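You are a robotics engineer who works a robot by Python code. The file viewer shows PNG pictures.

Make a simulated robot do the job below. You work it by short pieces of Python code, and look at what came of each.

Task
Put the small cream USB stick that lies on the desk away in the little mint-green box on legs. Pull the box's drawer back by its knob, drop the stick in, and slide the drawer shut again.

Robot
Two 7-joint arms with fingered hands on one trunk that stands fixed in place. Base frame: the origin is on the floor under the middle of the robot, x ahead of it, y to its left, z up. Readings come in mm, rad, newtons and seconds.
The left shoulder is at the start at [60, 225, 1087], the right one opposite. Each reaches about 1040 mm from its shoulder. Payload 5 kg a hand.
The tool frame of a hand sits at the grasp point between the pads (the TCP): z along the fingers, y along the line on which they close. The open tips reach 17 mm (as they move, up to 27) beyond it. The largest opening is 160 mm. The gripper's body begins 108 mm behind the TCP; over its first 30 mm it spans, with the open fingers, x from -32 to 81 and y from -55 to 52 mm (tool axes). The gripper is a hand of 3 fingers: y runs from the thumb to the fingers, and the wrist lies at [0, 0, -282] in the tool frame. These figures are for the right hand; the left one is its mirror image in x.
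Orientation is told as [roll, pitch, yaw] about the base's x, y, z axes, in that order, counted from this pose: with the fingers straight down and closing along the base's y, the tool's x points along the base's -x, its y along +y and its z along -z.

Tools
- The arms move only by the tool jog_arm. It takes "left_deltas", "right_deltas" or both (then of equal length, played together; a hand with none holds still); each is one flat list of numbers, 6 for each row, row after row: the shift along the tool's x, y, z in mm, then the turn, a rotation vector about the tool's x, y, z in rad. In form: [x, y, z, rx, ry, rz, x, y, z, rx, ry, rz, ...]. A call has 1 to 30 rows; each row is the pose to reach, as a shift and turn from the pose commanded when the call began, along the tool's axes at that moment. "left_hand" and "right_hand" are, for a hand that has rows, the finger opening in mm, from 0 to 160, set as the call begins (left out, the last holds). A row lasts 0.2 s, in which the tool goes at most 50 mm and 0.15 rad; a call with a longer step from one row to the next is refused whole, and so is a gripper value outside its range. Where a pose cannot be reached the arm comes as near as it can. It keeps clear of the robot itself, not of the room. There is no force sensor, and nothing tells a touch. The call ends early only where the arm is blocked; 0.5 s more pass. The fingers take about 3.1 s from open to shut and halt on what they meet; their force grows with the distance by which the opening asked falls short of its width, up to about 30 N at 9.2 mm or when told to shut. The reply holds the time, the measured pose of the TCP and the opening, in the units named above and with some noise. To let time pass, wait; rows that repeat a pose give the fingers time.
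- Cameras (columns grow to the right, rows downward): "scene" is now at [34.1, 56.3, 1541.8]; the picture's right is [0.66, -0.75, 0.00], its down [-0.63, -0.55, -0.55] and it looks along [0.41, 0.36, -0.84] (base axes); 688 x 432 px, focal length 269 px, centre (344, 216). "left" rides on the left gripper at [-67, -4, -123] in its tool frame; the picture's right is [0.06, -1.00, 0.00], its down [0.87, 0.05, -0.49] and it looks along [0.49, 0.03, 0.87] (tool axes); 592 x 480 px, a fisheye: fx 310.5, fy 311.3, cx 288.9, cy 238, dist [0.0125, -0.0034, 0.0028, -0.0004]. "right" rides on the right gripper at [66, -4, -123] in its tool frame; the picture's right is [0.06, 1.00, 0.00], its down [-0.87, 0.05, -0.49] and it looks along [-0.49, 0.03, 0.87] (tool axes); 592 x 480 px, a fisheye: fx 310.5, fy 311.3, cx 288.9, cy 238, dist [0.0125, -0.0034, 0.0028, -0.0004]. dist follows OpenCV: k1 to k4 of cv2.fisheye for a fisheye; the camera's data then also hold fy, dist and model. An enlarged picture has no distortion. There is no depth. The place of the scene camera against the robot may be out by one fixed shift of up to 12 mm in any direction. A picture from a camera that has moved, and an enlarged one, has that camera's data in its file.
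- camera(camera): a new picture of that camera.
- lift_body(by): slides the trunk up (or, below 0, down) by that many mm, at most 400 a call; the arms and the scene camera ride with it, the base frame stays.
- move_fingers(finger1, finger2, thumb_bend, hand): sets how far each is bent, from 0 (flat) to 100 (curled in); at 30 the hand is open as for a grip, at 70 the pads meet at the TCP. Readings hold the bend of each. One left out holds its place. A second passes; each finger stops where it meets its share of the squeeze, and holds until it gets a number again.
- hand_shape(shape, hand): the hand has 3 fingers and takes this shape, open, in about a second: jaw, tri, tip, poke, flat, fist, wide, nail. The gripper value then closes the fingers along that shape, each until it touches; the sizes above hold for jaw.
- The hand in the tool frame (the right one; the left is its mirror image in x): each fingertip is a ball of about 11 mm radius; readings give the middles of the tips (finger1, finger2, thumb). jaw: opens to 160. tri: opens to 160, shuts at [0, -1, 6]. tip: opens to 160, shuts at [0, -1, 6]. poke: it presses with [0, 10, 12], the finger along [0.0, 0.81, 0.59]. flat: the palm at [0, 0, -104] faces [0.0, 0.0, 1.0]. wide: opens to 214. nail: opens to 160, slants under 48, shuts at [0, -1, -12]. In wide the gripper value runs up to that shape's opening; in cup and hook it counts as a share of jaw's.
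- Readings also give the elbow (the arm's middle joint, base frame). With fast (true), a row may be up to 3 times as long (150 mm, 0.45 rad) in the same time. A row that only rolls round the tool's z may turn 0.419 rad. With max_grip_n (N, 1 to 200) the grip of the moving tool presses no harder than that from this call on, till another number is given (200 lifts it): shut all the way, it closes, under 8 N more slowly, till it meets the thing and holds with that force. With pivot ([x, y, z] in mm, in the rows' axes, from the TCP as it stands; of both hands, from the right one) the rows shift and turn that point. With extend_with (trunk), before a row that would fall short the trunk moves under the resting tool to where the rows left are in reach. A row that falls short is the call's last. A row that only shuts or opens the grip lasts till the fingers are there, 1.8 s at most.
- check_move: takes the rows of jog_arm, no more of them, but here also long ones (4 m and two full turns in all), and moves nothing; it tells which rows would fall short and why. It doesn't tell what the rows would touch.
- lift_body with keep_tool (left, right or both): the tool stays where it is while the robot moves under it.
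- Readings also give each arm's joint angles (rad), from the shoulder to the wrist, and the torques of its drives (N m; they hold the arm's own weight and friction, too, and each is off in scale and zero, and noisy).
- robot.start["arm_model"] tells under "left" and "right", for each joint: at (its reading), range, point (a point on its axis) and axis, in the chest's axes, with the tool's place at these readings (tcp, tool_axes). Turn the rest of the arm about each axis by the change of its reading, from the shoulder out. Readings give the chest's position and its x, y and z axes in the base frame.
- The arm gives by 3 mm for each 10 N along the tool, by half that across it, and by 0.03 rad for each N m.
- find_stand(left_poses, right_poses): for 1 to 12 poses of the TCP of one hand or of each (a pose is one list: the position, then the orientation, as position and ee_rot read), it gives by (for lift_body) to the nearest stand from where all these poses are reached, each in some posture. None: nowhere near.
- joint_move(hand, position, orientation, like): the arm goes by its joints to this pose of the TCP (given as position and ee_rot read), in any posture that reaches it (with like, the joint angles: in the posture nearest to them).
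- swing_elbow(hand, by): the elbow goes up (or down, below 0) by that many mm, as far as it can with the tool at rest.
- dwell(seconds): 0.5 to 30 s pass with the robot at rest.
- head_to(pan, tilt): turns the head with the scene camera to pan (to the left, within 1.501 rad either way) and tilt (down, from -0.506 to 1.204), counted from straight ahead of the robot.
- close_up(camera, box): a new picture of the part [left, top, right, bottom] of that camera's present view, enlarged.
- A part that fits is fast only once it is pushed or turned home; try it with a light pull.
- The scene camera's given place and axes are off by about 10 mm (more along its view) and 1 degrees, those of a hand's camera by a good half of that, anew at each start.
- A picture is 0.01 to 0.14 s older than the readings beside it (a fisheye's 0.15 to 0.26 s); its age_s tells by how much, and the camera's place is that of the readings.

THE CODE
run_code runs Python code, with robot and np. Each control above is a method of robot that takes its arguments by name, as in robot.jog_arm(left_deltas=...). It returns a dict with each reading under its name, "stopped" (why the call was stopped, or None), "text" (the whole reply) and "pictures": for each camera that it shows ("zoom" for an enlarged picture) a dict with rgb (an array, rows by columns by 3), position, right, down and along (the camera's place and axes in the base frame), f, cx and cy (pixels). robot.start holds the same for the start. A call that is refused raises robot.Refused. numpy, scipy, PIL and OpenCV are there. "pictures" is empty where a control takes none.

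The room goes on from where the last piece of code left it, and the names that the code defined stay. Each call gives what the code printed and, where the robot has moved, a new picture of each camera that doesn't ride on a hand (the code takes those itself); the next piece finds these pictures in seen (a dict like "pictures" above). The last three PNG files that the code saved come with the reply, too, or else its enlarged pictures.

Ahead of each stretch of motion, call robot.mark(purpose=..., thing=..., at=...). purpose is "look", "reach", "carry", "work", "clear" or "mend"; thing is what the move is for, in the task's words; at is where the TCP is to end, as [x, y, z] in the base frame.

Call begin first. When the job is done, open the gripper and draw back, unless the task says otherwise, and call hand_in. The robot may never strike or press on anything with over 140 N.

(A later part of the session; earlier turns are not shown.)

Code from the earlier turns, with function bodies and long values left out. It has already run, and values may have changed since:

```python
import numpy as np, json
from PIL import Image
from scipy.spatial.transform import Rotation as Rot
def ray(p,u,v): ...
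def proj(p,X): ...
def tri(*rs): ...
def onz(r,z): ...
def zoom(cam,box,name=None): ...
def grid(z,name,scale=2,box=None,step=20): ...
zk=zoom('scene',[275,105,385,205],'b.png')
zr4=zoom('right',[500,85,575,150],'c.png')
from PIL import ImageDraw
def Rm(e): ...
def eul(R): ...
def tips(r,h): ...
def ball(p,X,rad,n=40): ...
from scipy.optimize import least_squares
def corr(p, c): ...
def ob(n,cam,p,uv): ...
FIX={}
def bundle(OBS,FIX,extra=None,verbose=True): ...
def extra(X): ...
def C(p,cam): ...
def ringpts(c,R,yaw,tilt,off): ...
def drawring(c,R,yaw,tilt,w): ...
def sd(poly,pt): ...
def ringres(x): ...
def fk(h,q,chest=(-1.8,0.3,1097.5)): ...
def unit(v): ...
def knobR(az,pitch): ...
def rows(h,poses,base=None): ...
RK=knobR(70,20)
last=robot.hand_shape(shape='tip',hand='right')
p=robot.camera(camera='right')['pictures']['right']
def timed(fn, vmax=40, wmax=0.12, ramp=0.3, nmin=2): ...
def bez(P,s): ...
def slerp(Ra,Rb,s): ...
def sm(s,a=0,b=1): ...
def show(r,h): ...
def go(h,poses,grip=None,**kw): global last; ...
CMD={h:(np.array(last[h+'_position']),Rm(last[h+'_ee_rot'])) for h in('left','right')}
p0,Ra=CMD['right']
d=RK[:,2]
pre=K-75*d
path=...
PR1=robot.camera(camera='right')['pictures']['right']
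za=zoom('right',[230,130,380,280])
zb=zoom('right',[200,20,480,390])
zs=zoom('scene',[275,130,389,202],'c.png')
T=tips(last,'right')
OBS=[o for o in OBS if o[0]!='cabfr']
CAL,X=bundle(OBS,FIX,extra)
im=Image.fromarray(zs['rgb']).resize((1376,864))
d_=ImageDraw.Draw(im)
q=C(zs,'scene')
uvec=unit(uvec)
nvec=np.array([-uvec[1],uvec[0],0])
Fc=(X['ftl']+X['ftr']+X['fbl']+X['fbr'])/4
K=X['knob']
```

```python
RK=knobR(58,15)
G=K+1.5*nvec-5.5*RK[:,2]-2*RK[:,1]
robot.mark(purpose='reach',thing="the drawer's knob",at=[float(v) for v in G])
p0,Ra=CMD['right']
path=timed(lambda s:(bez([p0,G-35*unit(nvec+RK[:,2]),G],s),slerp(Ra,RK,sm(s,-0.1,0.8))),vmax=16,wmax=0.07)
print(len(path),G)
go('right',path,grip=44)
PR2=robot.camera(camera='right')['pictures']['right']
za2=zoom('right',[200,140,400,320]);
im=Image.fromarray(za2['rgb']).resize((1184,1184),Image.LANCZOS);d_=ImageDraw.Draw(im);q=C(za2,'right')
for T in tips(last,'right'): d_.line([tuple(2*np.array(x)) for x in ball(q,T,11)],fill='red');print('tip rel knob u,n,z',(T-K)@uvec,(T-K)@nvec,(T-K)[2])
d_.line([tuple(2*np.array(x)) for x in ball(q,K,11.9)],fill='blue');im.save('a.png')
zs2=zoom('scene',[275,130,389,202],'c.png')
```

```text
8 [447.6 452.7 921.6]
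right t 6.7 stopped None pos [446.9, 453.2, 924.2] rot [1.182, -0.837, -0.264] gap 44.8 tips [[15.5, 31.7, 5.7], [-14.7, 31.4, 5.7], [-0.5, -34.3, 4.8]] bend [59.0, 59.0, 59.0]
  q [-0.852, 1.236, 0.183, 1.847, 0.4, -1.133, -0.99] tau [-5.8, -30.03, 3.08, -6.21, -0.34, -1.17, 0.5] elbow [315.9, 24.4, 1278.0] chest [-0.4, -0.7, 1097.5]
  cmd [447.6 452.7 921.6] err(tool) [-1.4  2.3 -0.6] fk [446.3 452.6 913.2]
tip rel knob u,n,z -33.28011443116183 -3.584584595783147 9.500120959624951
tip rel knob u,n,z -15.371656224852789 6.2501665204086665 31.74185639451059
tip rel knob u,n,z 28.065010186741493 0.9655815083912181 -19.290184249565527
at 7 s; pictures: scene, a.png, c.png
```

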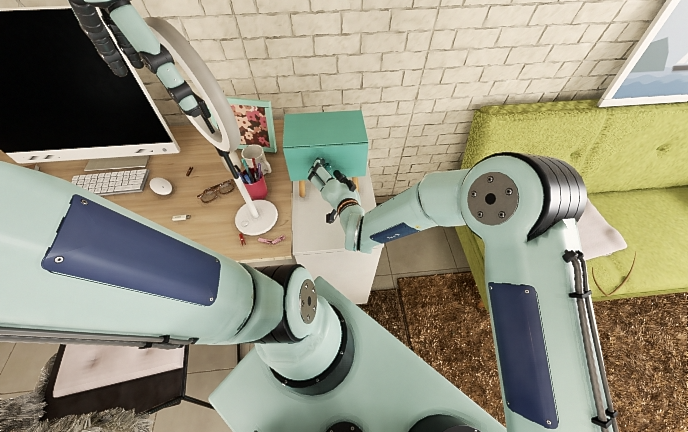

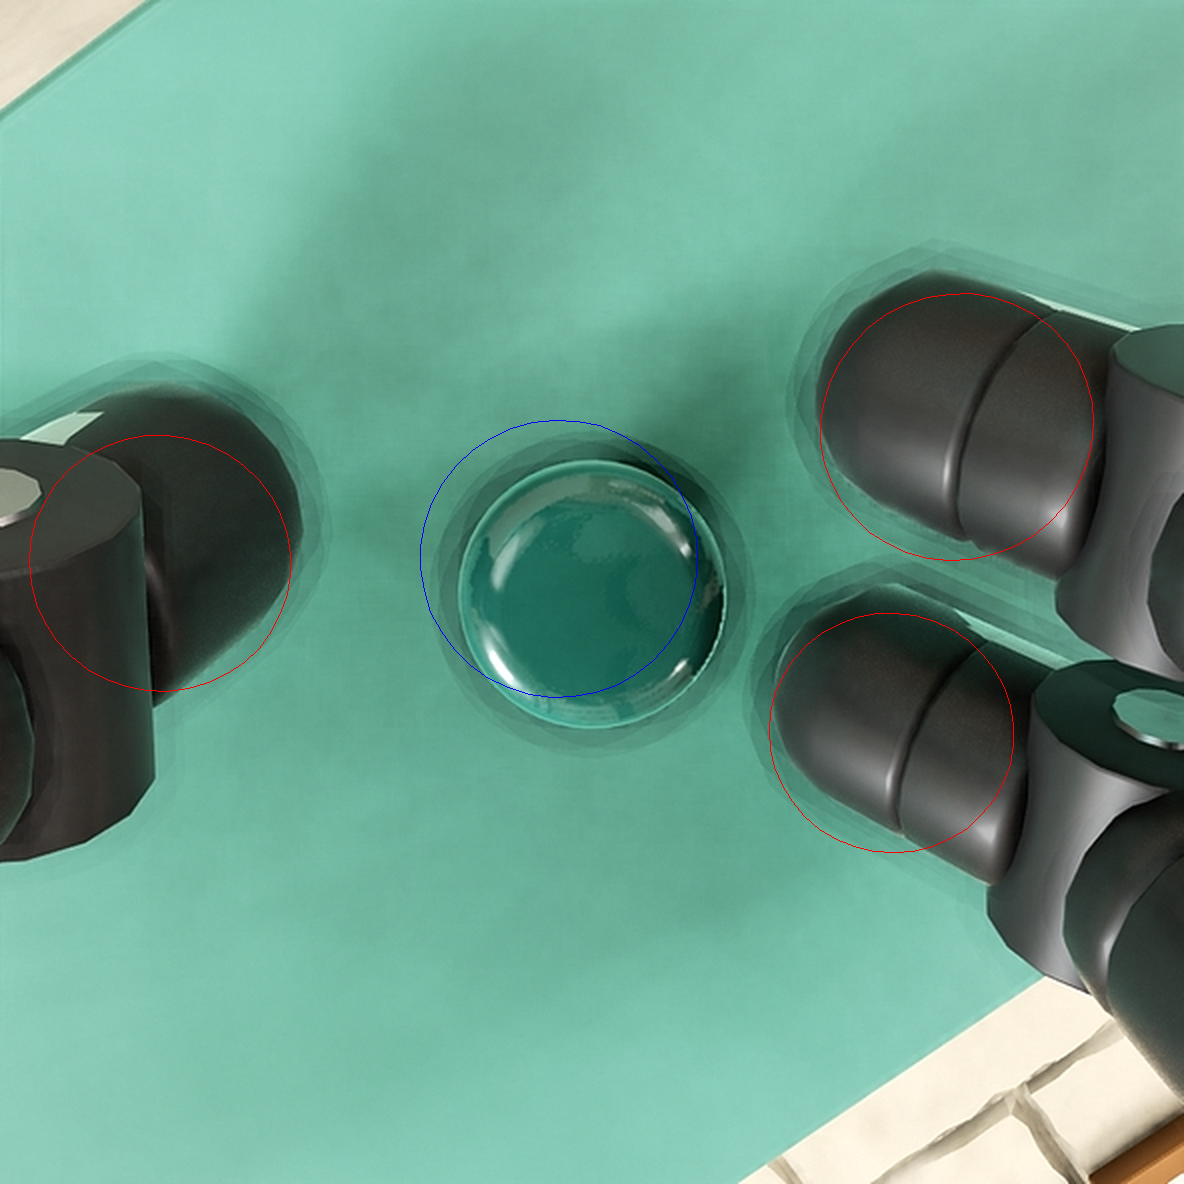

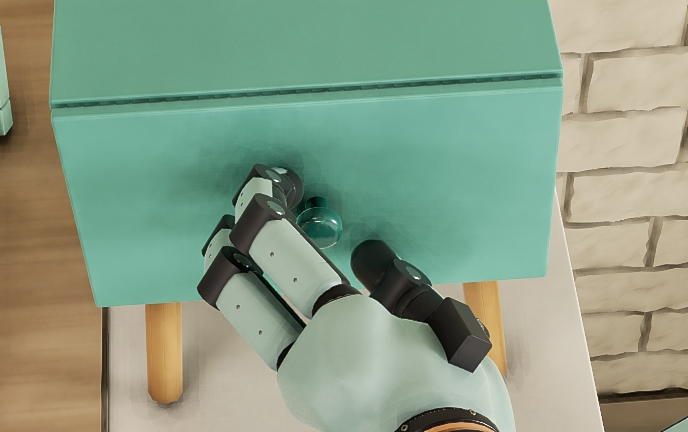

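```python
W=Image.new('RGB',(1376,1728))
W.paste(Image.fromarray(zs['rgb']).resize((1376,864),Image.LANCZOS),(0,0));W.paste(Image.fromarray(zs2['rgb']).resize((1376,864),Image.LANCZOS),(0,864));W.save('a.png')
print(zs['position'],zs2['position'],zs['along'],zs2['along'])
zk2=zoom('scene',[275,105,385,205],'b.png')
Image.fromarray(PR2['rgb']).resize((1184,960),Image.LANCZOS).save('c.png')
```

```text
[  34.2   56.6 1541.2] [  33.6   55.9 1541.3] [ 0.4  0.4 -0.8] [ 0.4  0.4 -0.8]
at 7 s; pictures: a.png, b.png, c.png
```

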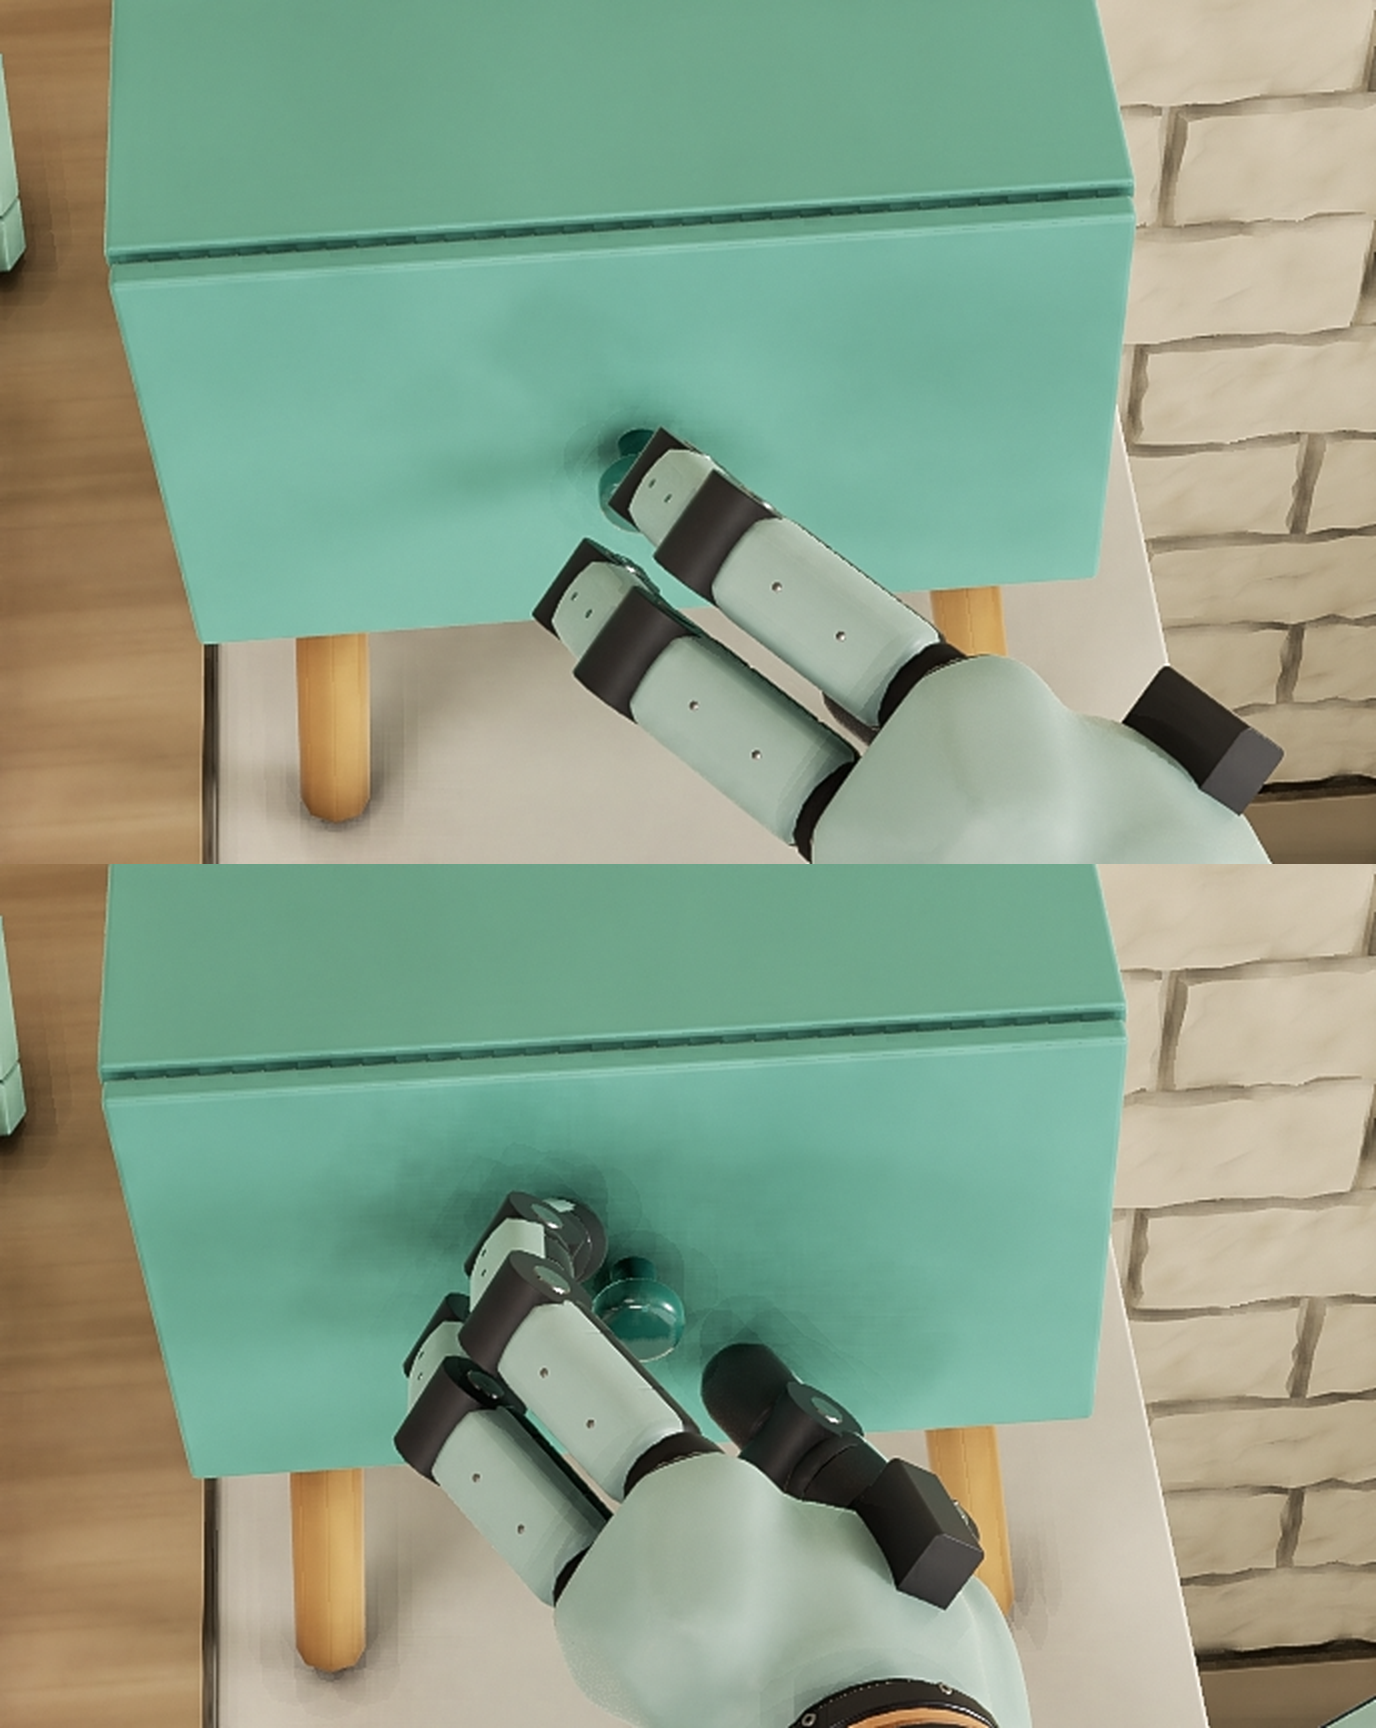

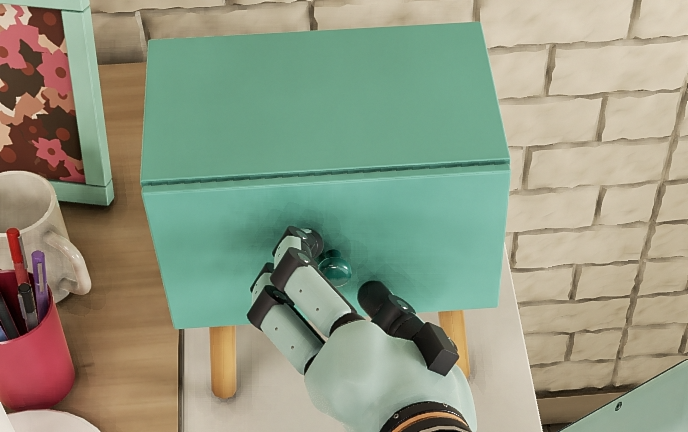

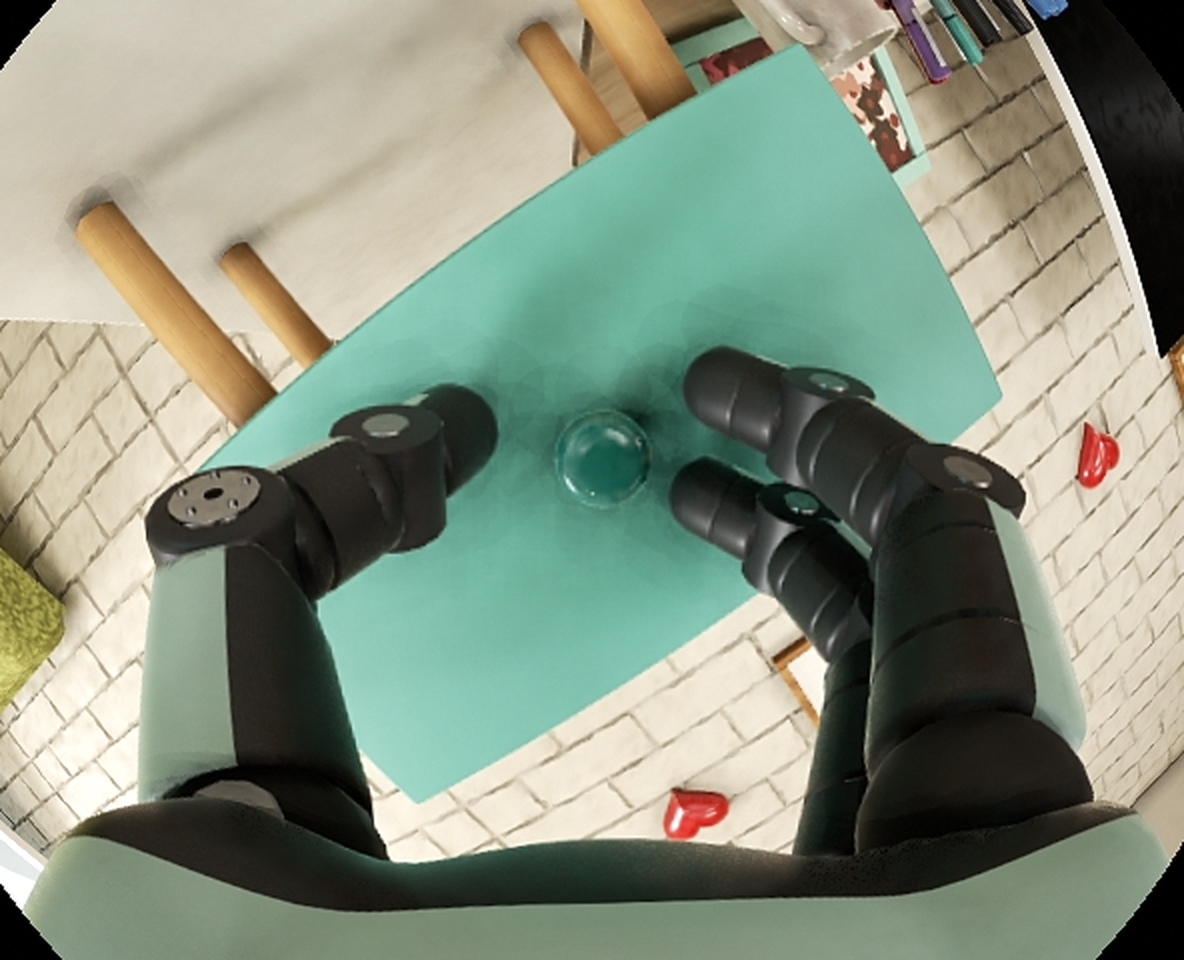

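```python
q=C(zk,'scene')
b4={'ftl':(145,208),'ftr':(513,184),'fbl':(176,339),'fbr':(500,316),'tbl':(148,49),'tbr':(482,29),'knob':(337,286)}
af={'ftl':(142,191),'ftr':(509.5,168),'fbl':(173,329),'fbr':(498,307),'tbl':(148,41),'tbr':(480,22),'knob':(334,272)}
zc=zoom('right',[150,10,520,420])
piv=Fc+140*nvec;piv[2]=732
def mv(x,P): return Rot.from_rotvec(-uvec*x[0]/1000+np.array([0,0,x[3]/1000])).apply(P-piv)+piv+x[1]*uvec+x[2]*nvec
def rs(x): return np.r_[np.concatenate([proj(q,mv(x,X[k]))-proj(q,X[k])-(np.array(af[k])-b4[k]) for k in b4]),x[1]/3,x[2]/3,x[3]/10]
s=least_squares(rs,[0,0,0,0]);print(s.x,s.fun);xt=s.x
print('knob moved u,n,z',(mv(xt,K)-K)@uvec,(mv(xt,K)-K)@nvec,(mv(xt,K)-K)[2])
q2=C(PR2,'right')
for k,uv in {'fbl':(803,43),'ftl':(1002,397),'ftr':(421,803),'knob':(602,458)}.items(): print(k,proj(q2,mv(xt,X[k]))*2,uv)
n2=Rot.from_rotvec(-uvec*xt[0]/1000).apply(nvec)
for T in tips(last,'right'): print('tip to front',(mv(xt,Fc)-T)@n2)
print('knob dia now',267/2/za2['f']*((mv(xt,K)-C(za2,'right')['position'])@za2['along']))
zs3=zoom('scene',[305,150,350,185]);im=Image.fromarray(zs3['rgb']).resize((1376,864),Image.LANCZOS);d_=ImageDraw.Draw(im);q=C(zs3,'scene')
for t in tips(last,'right'): d_.line([tuple(2*np.array(x)) for x in ball(q,t,11)],fill='red')
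d_.line([tuple(2*np.array(x)) for x in ball(q,mv(xt,K),11.9)],fill='blue');im.save('a.png')
zl4=zoom('left',[300,0,420,60],'b.png')
```

```text
[38.8 -0.5  0.4 -4.7] [ 0.  -0.3  0.1  0.2  0.3 -0.3  0.1 -0.1 -0.   0.3 -0.5  0.2 -0.   0.1
 -0.2  0.1 -0.5]
knob moved u,n,z -1.2666326437072672 7.837049489747816 6.070024862254172
fbl [802.7  47.9] (803, 43)
ftl [1000.3  399.9] (1002, 397)
ftr [420.  794.8] (421, 803)
knob [607.7 458.2] (602, 458)
tip to front 31.833315841633762
tip to front 22.867977438818013
tip to front 26.17074183963352
knob dia now 24.272264055185968
at 7 s; pictures: a.png, b.png
```

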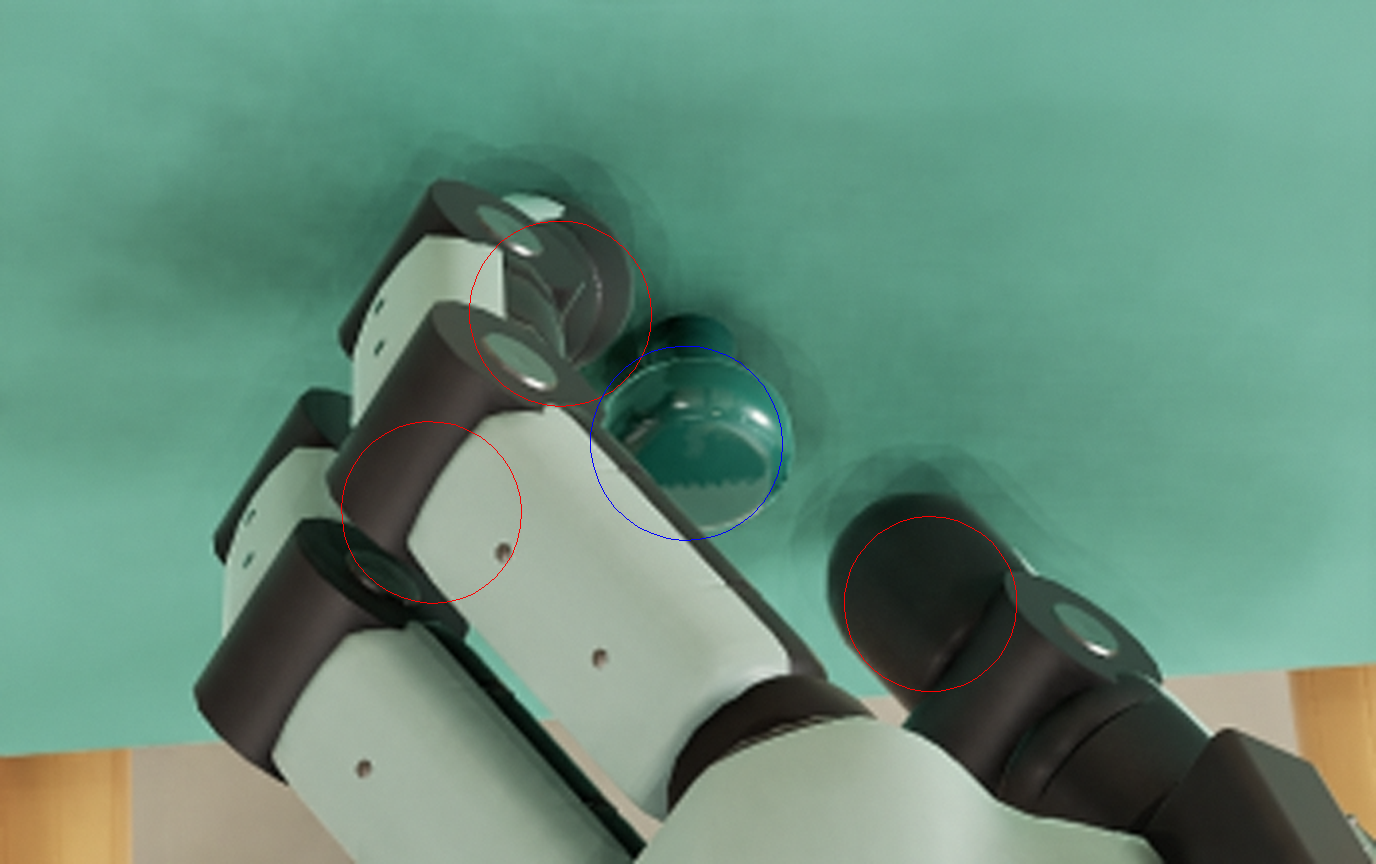

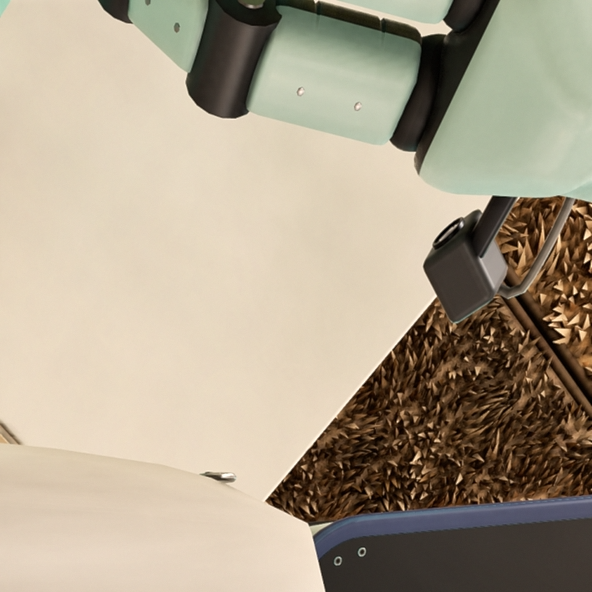

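```python
zl4=zoom('left',[270,0,400,4]);im=Image.fromarray(zl4['rgb']).resize((1184,1184),Image.LANCZOS);d_=ImageDraw.Draw(im);q=C(zl4,'left')
for t in tips(last,'right'): d_.line([tuple(2*np.array(x)) for x in ball(q,t,11)],fill='red')
d_.line([tuple(2*np.array(x)) for x in ball(q,mv(xt,K),11.9)],fill='blue');im.save('a.png')
```

```text
at 7 s; pictures: a.png
```

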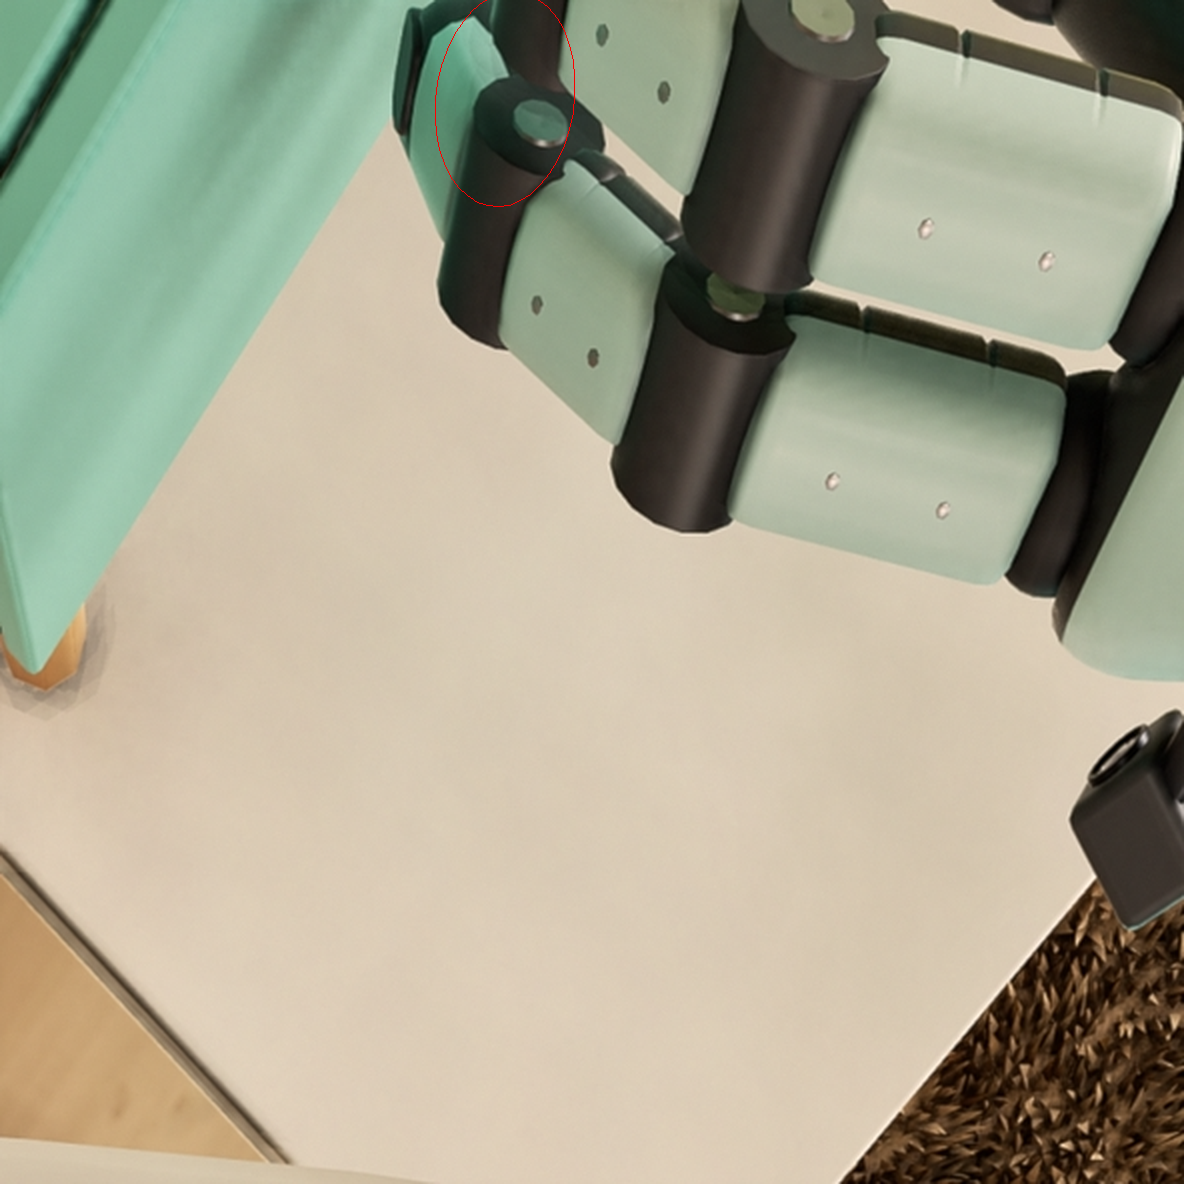

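```python
zl4=zoom('left',[190,0,450,4]);bx=(230,0,470,200);sc=5
im=Image.fromarray(zl4['rgb']).crop(bx).resize((240*sc,200*sc),Image.LANCZOS);d_=ImageDraw.Draw(im);q=C(zl4,'left')
f_=lambda L:[tuple(sc*(np.array(x)-bx[:2]+0.0)) for x in L]
for t in tips(last,'right'): d_.line(f_(ball(q,t,11)),fill='red')
d_.line(f_(ball(q,mv(xt,K),11.9)),fill='blue')
d_.line(f_([proj(q,mv(xt,X[k])) for k in('ftl','ftr','fbr','fbl','ftl')]),fill='yellow')
im.save('a.png');Image.fromarray(zl4['rgb']).save('b.png')
```

```text
at 7 s; pictures: a.png, b.png
```

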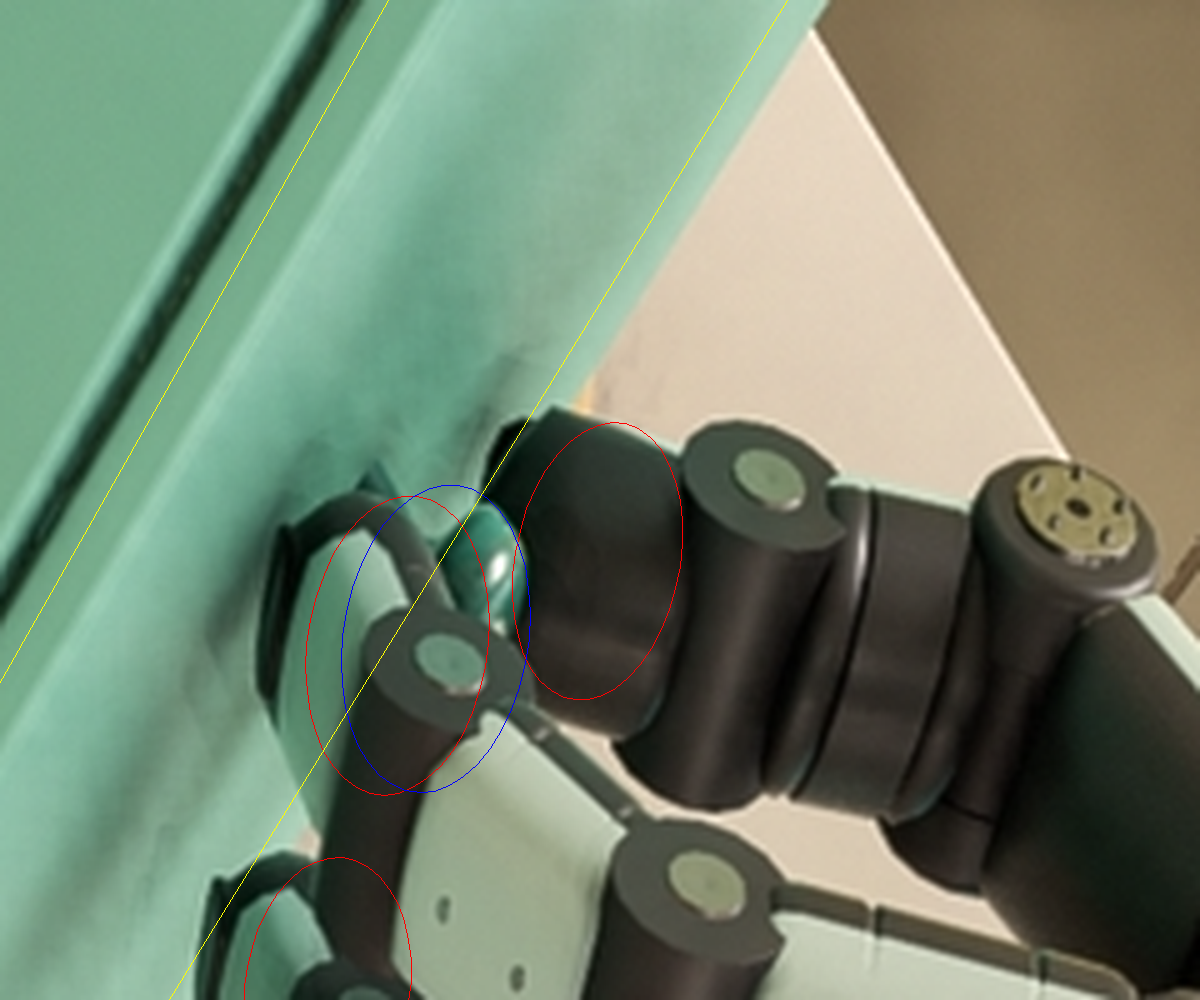

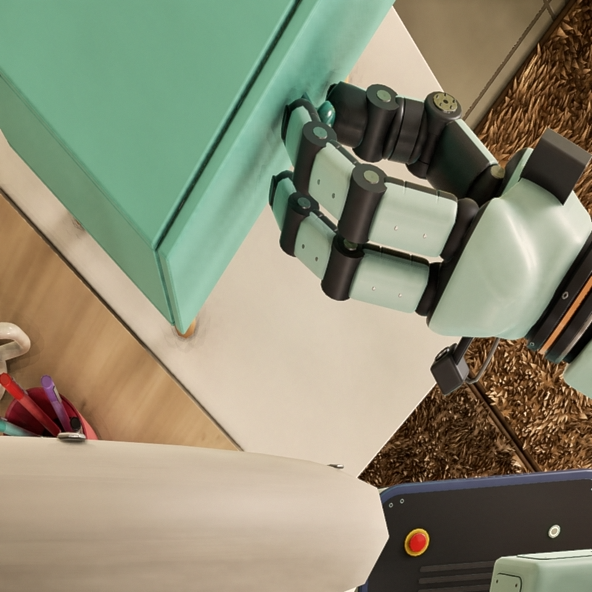

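```python
G=CMD['right'][0]-10.3*nvec
robot.mark(purpose='mend',thing="the mint-green box, leaned back by a fingertip",at=[float(v) for v in G])
p0=CMD['right'][0]
go('right',[(p0+(G-p0)*s,RK) for s in(0.25,0.55,0.82,1)])
def look_knob():
    za2=zoom('right',[200,140,400,320]);
    im=Image.fromarray(za2['rgb']).resize((888,888),Image.LANCZOS);im.save('a.png')
    zk2=zoom('scene',[275,105,385,205],'b.png')
    zl4=zoom('left',[190,0,450,4]);bx=(230,0,470,200);sc=4
    Image.fromarray(zl4['rgb']).crop(bx).resize((240*sc,200*sc),Image.LANCZOS).save('c.png')
    return za2,zk2,zl4
za3,zk3,zl5=look_knob()
```

```text
right t 7.9 stopped None pos [441.4, 446.3, 922.9] rot [1.175, -0.835, -0.26] gap 44.2 tips [[15.5, 31.7, 5.7], [-14.8, 33.3, 7.0], [-0.5, -34.3, 4.8]] bend [59.0, 59.0, 59.0]
  q [-0.852, 1.225, 0.185, 1.88, 0.414, -1.154, -0.984] tau [-6.42, -30.19, 4.01, -4.66, -0.75, -1.2, 0.49] elbow [312.7, 23.4, 1283.8] chest [-0.0, -0.3, 1097.5]
  cmd [440.4 445.3 921.6] err(tool) [-1.4  0.8  1. ] fk [440.8 445.2 912.3]
at 8 s; pictures: scene, a.png, b.png, c.png
```

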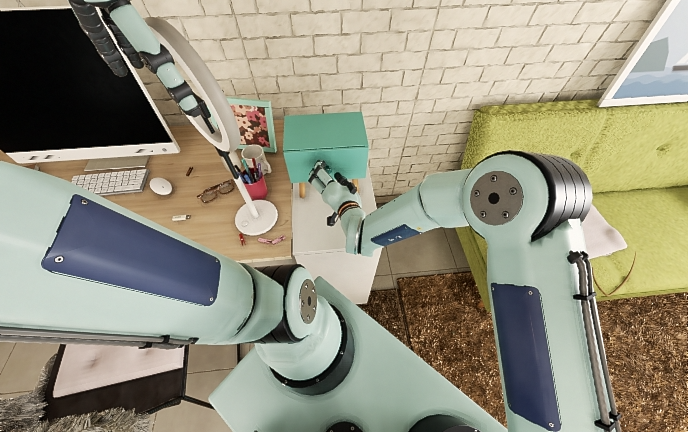

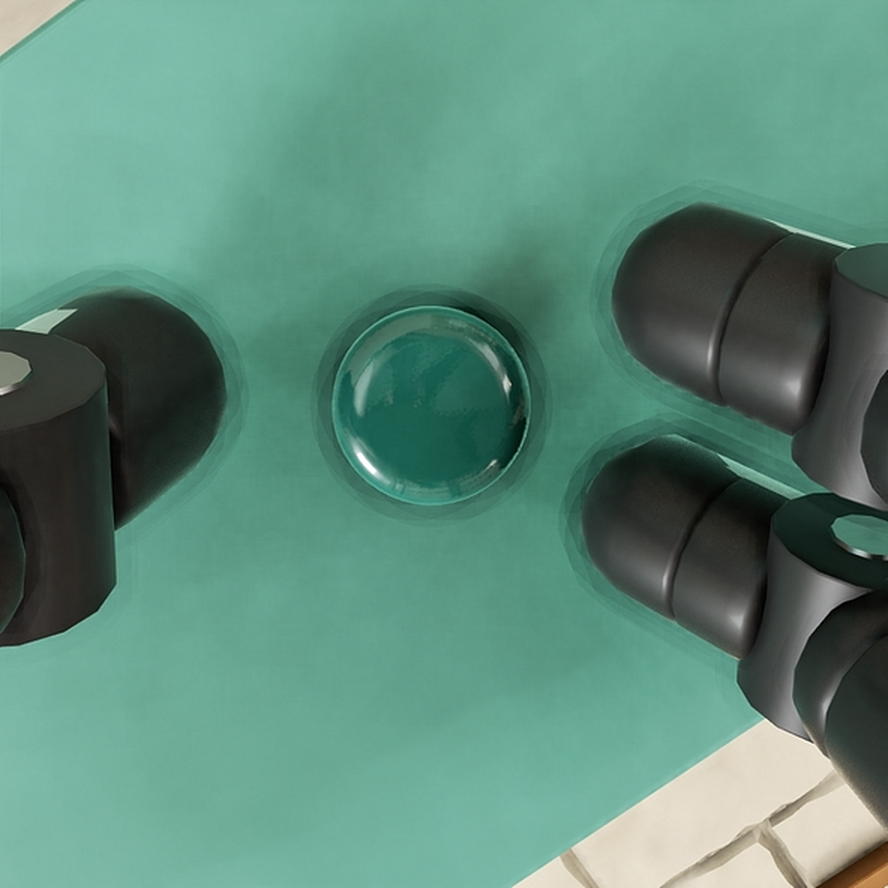

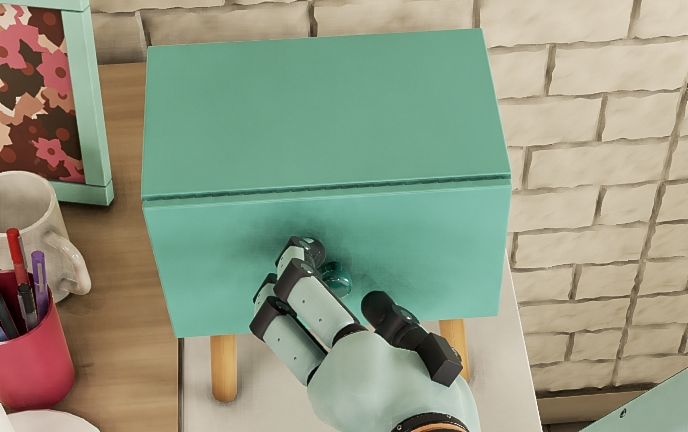

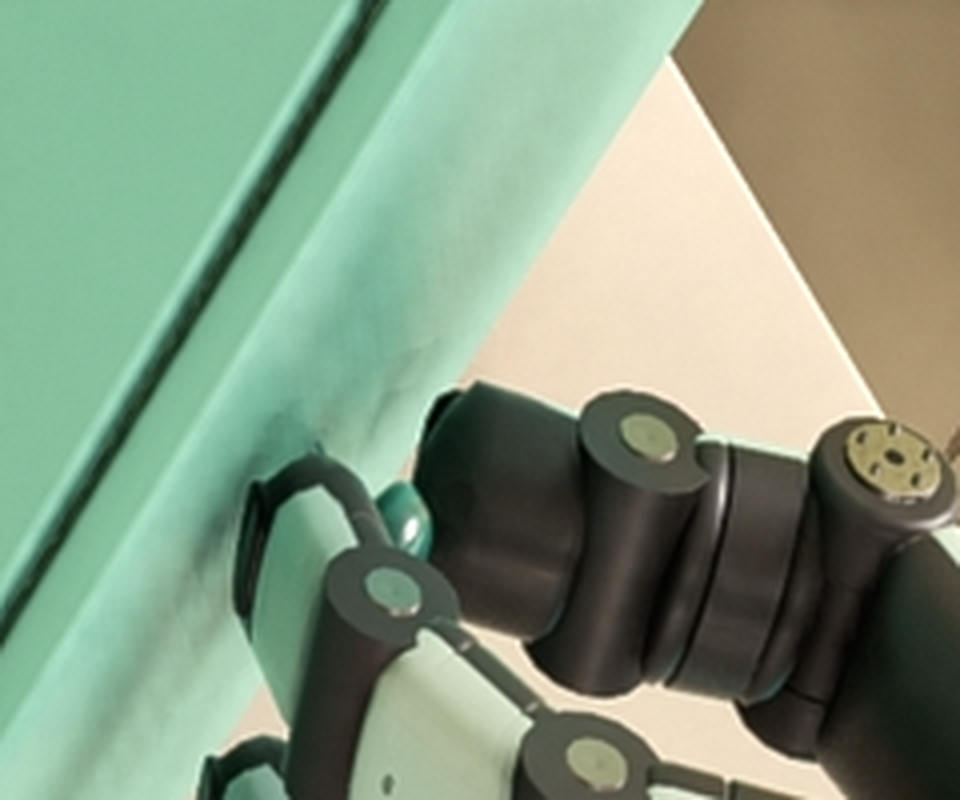

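```python
robot.mark(purpose='reach',thing="the drawer's knob",at=[float(v) for v in G])
go('right',[(G,RK)],grip=0,max_grip_n=14)
za3,zk4,zl5=look_knob()
```

```text
right t 10.1 stopped None pos [441.0, 446.4, 922.8] rot [1.175, -0.835, -0.26] gap 12.5 tips [[14.9, 11.6, 6.1], [-14.9, 16.0, 5.9], [0.5, -17.4, 4.3]] bend [69.0, 67.0, 66.0]
  q [-0.852, 1.225, 0.185, 1.88, 0.414, -1.154, -0.984] tau [-5.94, -29.67, 4.17, -4.67, -0.7, -1.4, 0.57] elbow [312.7, 23.4, 1283.8] chest [-0.1, -0.3, 1097.5]
  cmd [440.4 445.3 921.6] err(tool) [-1.1  1.   0.9] fk [440.7 445.2 912.3]
at 10 s; pictures: scene, a.png, b.png, c.png
```

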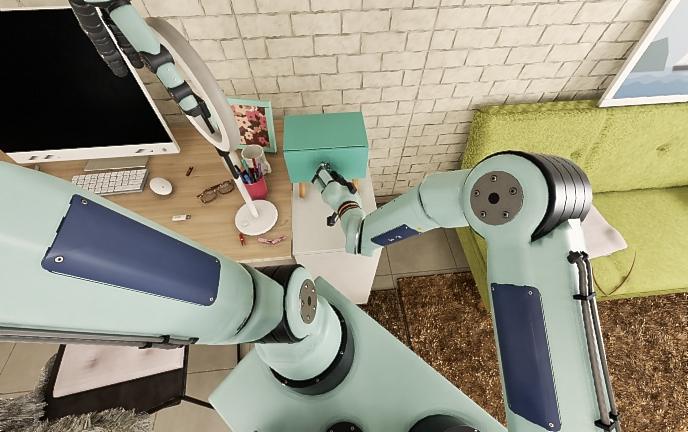

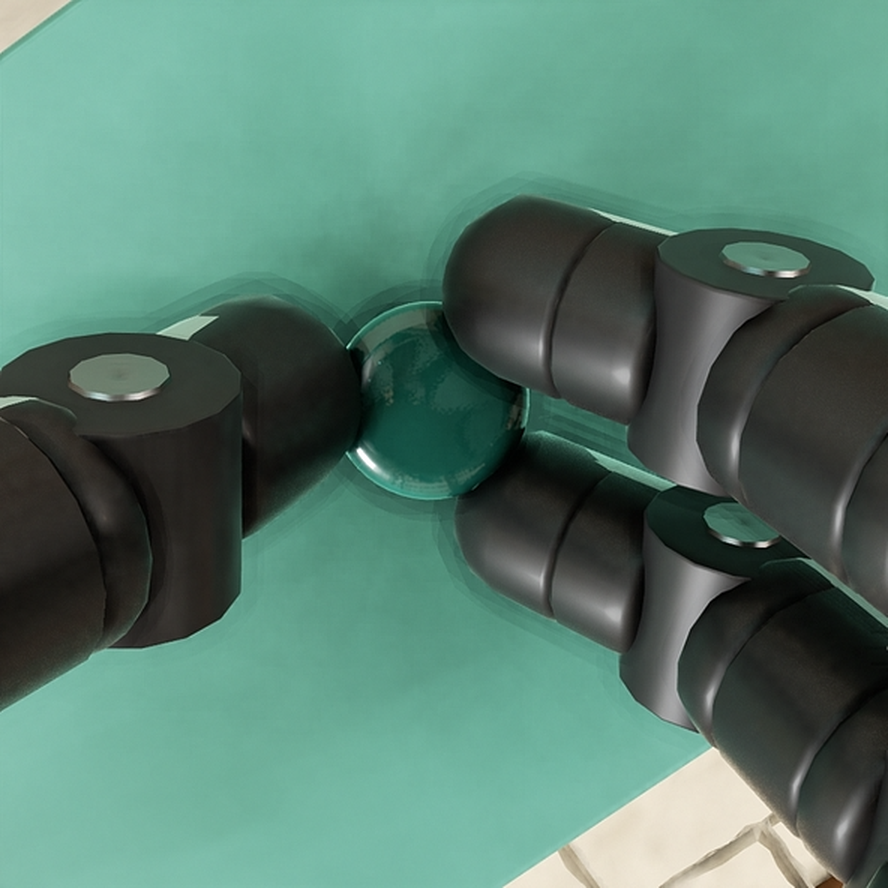

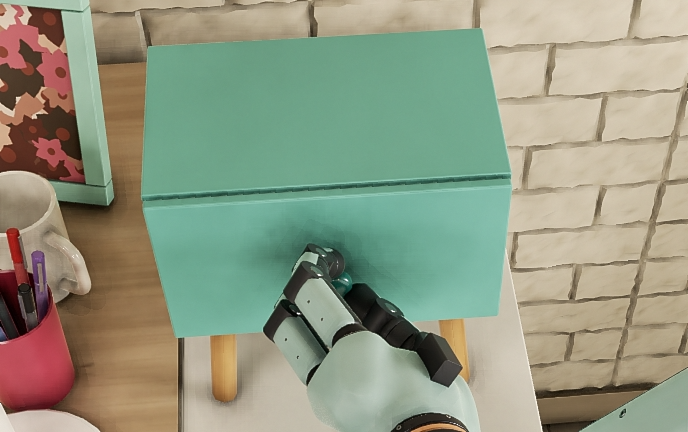

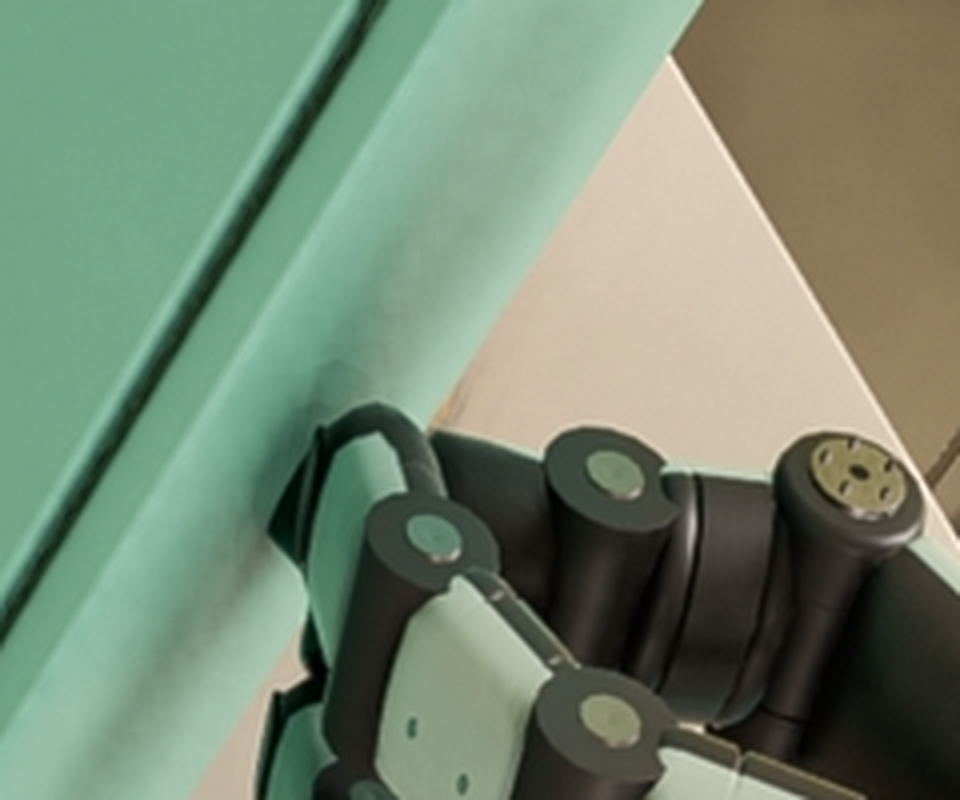

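```python
G0=G.copy()
robot.mark(purpose='work',thing="the box's drawer, pulled back by its knob",at=[float(v) for v in G0-90*nvec])
go('right',[(G0-s*nvec,RK) for s in(2,7,15,24,31,35)])
za3=zoom('right',[200,140,400,320],'a.png');zk5=zoom('scene',[275,105,385,205],'b.png')
```

```text
right t 11.8 stopped None pos [418.1, 421.1, 924.6] rot [1.177, -0.835, -0.265] gap 2.0 tips [[15.1, 3.8, 4.4], [-15.1, 13.5, 6.0], [-0.8, -7.6, 2.7]] bend [72.0, 69.0, 71.0]
  q [-0.834, 1.197, 0.218, 1.991, 0.464, -1.264, -0.97] tau [-7.73, -26.07, 5.24, -2.47, -0.85, -0.56, 0.52] elbow [315.1, 12.4, 1292.4] chest [-0.0, -0.5, 1097.2]
  cmd [416.  420.2 921.6] err(tool) [-3.4  1.2  1. ] fk [418.9 420.6 915.3]
at 12 s; pictures: scene, a.png, b.png
```

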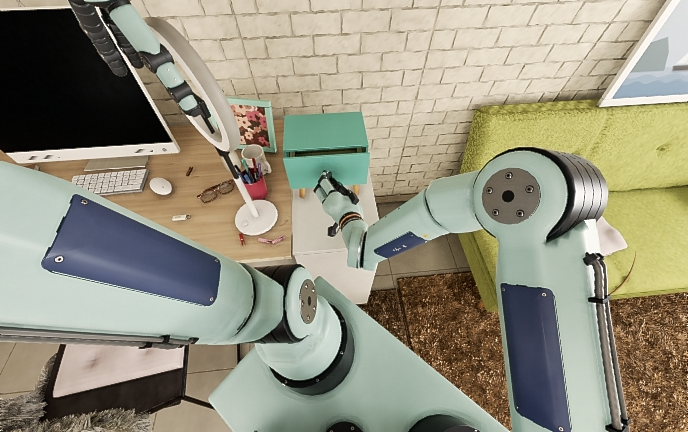

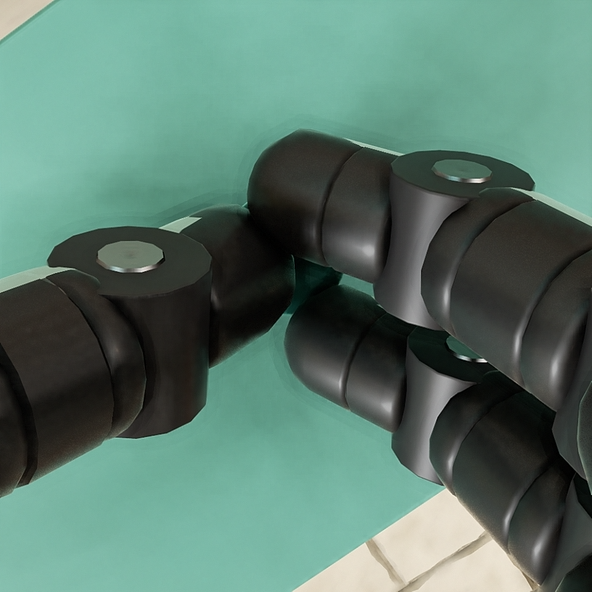

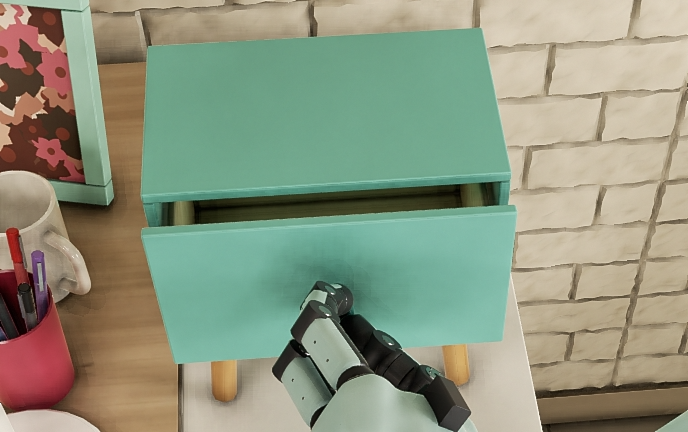

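```python
q=C(zk5,'scene')
def drawer_out(q,uvl,uvr):
    a=onz(ray(q,*uvl),X['ftl'][2]);b=onz(ray(q,*uvr),X['ftr'][2]);a0=onz(ray(q,142.5,206),X['ftl'][2]);b0=onz(ray(q,511,183),X['ftr'][2])
    return (a0-a)@nvec,(b0-b)@nvec,(a-a0)@uvec,(b-b0)@uvec
print(drawer_out(q,(141.5,236),(516,211.5)))
# knob profile from the first right-hand view
Image.fromarray(zr4['rgb']).crop((200,260,340,390)).resize((980,910),Image.LANCZOS).save('b.png')
q=C(zr4,'right');Kf=K+20.3*nvec
for a in(0,10,15,20,25): print(a,(proj(q,Kf-a*nvec)-[200,260])*7)
zl6=zoom('left',[190,0,450,4]);bx=(230,20,470,220);sc=5
Image.fromarray(zl6['rgb']).crop(bx).resize((240*sc,200*sc),Image.LANCZOS).save('a.png')
for az,pt in((51,6.3),(49,4),(53,4),(48,8)):
    R=knobR(az,pt);print(az,pt,'off axis',np.degrees(np.arccos(R[:,2]@nvec)),'turn',np.degrees(Rot.from_matrix(RK.T@R).magnitude()),'wrist',G0-282*R[:,2]-100*nvec)
    r=robot.check_move(right_deltas=rows('right',[(G0-45*nvec,R),(G0-20*nvec,R),(G0-60*nvec,R),(G0-80*nvec,R),(G0-100*nvec,R)]));print(r['text'].split('right fingertips')[0])
```

```text
(np.float64(27.839636435694906), np.float64(27.25514361937102), np.float64(-0.23701718099865376), np.float64(-0.9899521500367743))
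0 [602.5 696. ]
10 [559.5 552.1]
15 [537.7 479.1]
20 [515.7 405.3]
25 [493.4 330.7]
51 6.3 off axis 8.1743455803443 turn 11.146333966070705 wrist [194.3 155.8 952.5]
right hand would fall short: row 3, 4, 5 (row 3: the arm would meet the robot's body; short by 10.0 mm and 0.0 rad; the last pose is in reach with the trunk moved by -50.0 mm; with extend_with the robot looks for a place from which the rows are in reach)

49 4 off axis 5.132863070991681 turn 14.132660140828964 wrist [186.1 161.3 941.2]
right hand would fall short: row 1, 3, 4, 5 (row 1: the arm would meet the robot's body; short by 3.0 mm and 0.07 rad; the last pose is in reach with the trunk moved by -50.0 mm; with extend_with the robot looks for a place from which the rows are in reach)

53 4 off axis 8.248138707419495 turn 25.108744143232734 wrist [201.4 149.  941.2]
right hand would fall short: row 3, 4, 5 (row 3: the arm would meet the robot's body; short by 13.0 mm and 0.0 rad; the last pose is in reach with the trunk moved by -50.0 mm; with extend_with the robot looks for a place from which the rows are in reach)

48 8 off axis 8.300163694996794 turn 25.35592580807731 wrist [183.8 166.1 960.8]
right hand would fall short: row 3, 4, 5 (row 3: the arm would meet the robot's body; short by 13.0 mm and 0.0 rad; the last pose is in reach with the trunk moved by -100.0 mm; with extend_with the robot looks for a place from which the rows are in reach)
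at 12 s; pictures: scene, b.png, a.png
```

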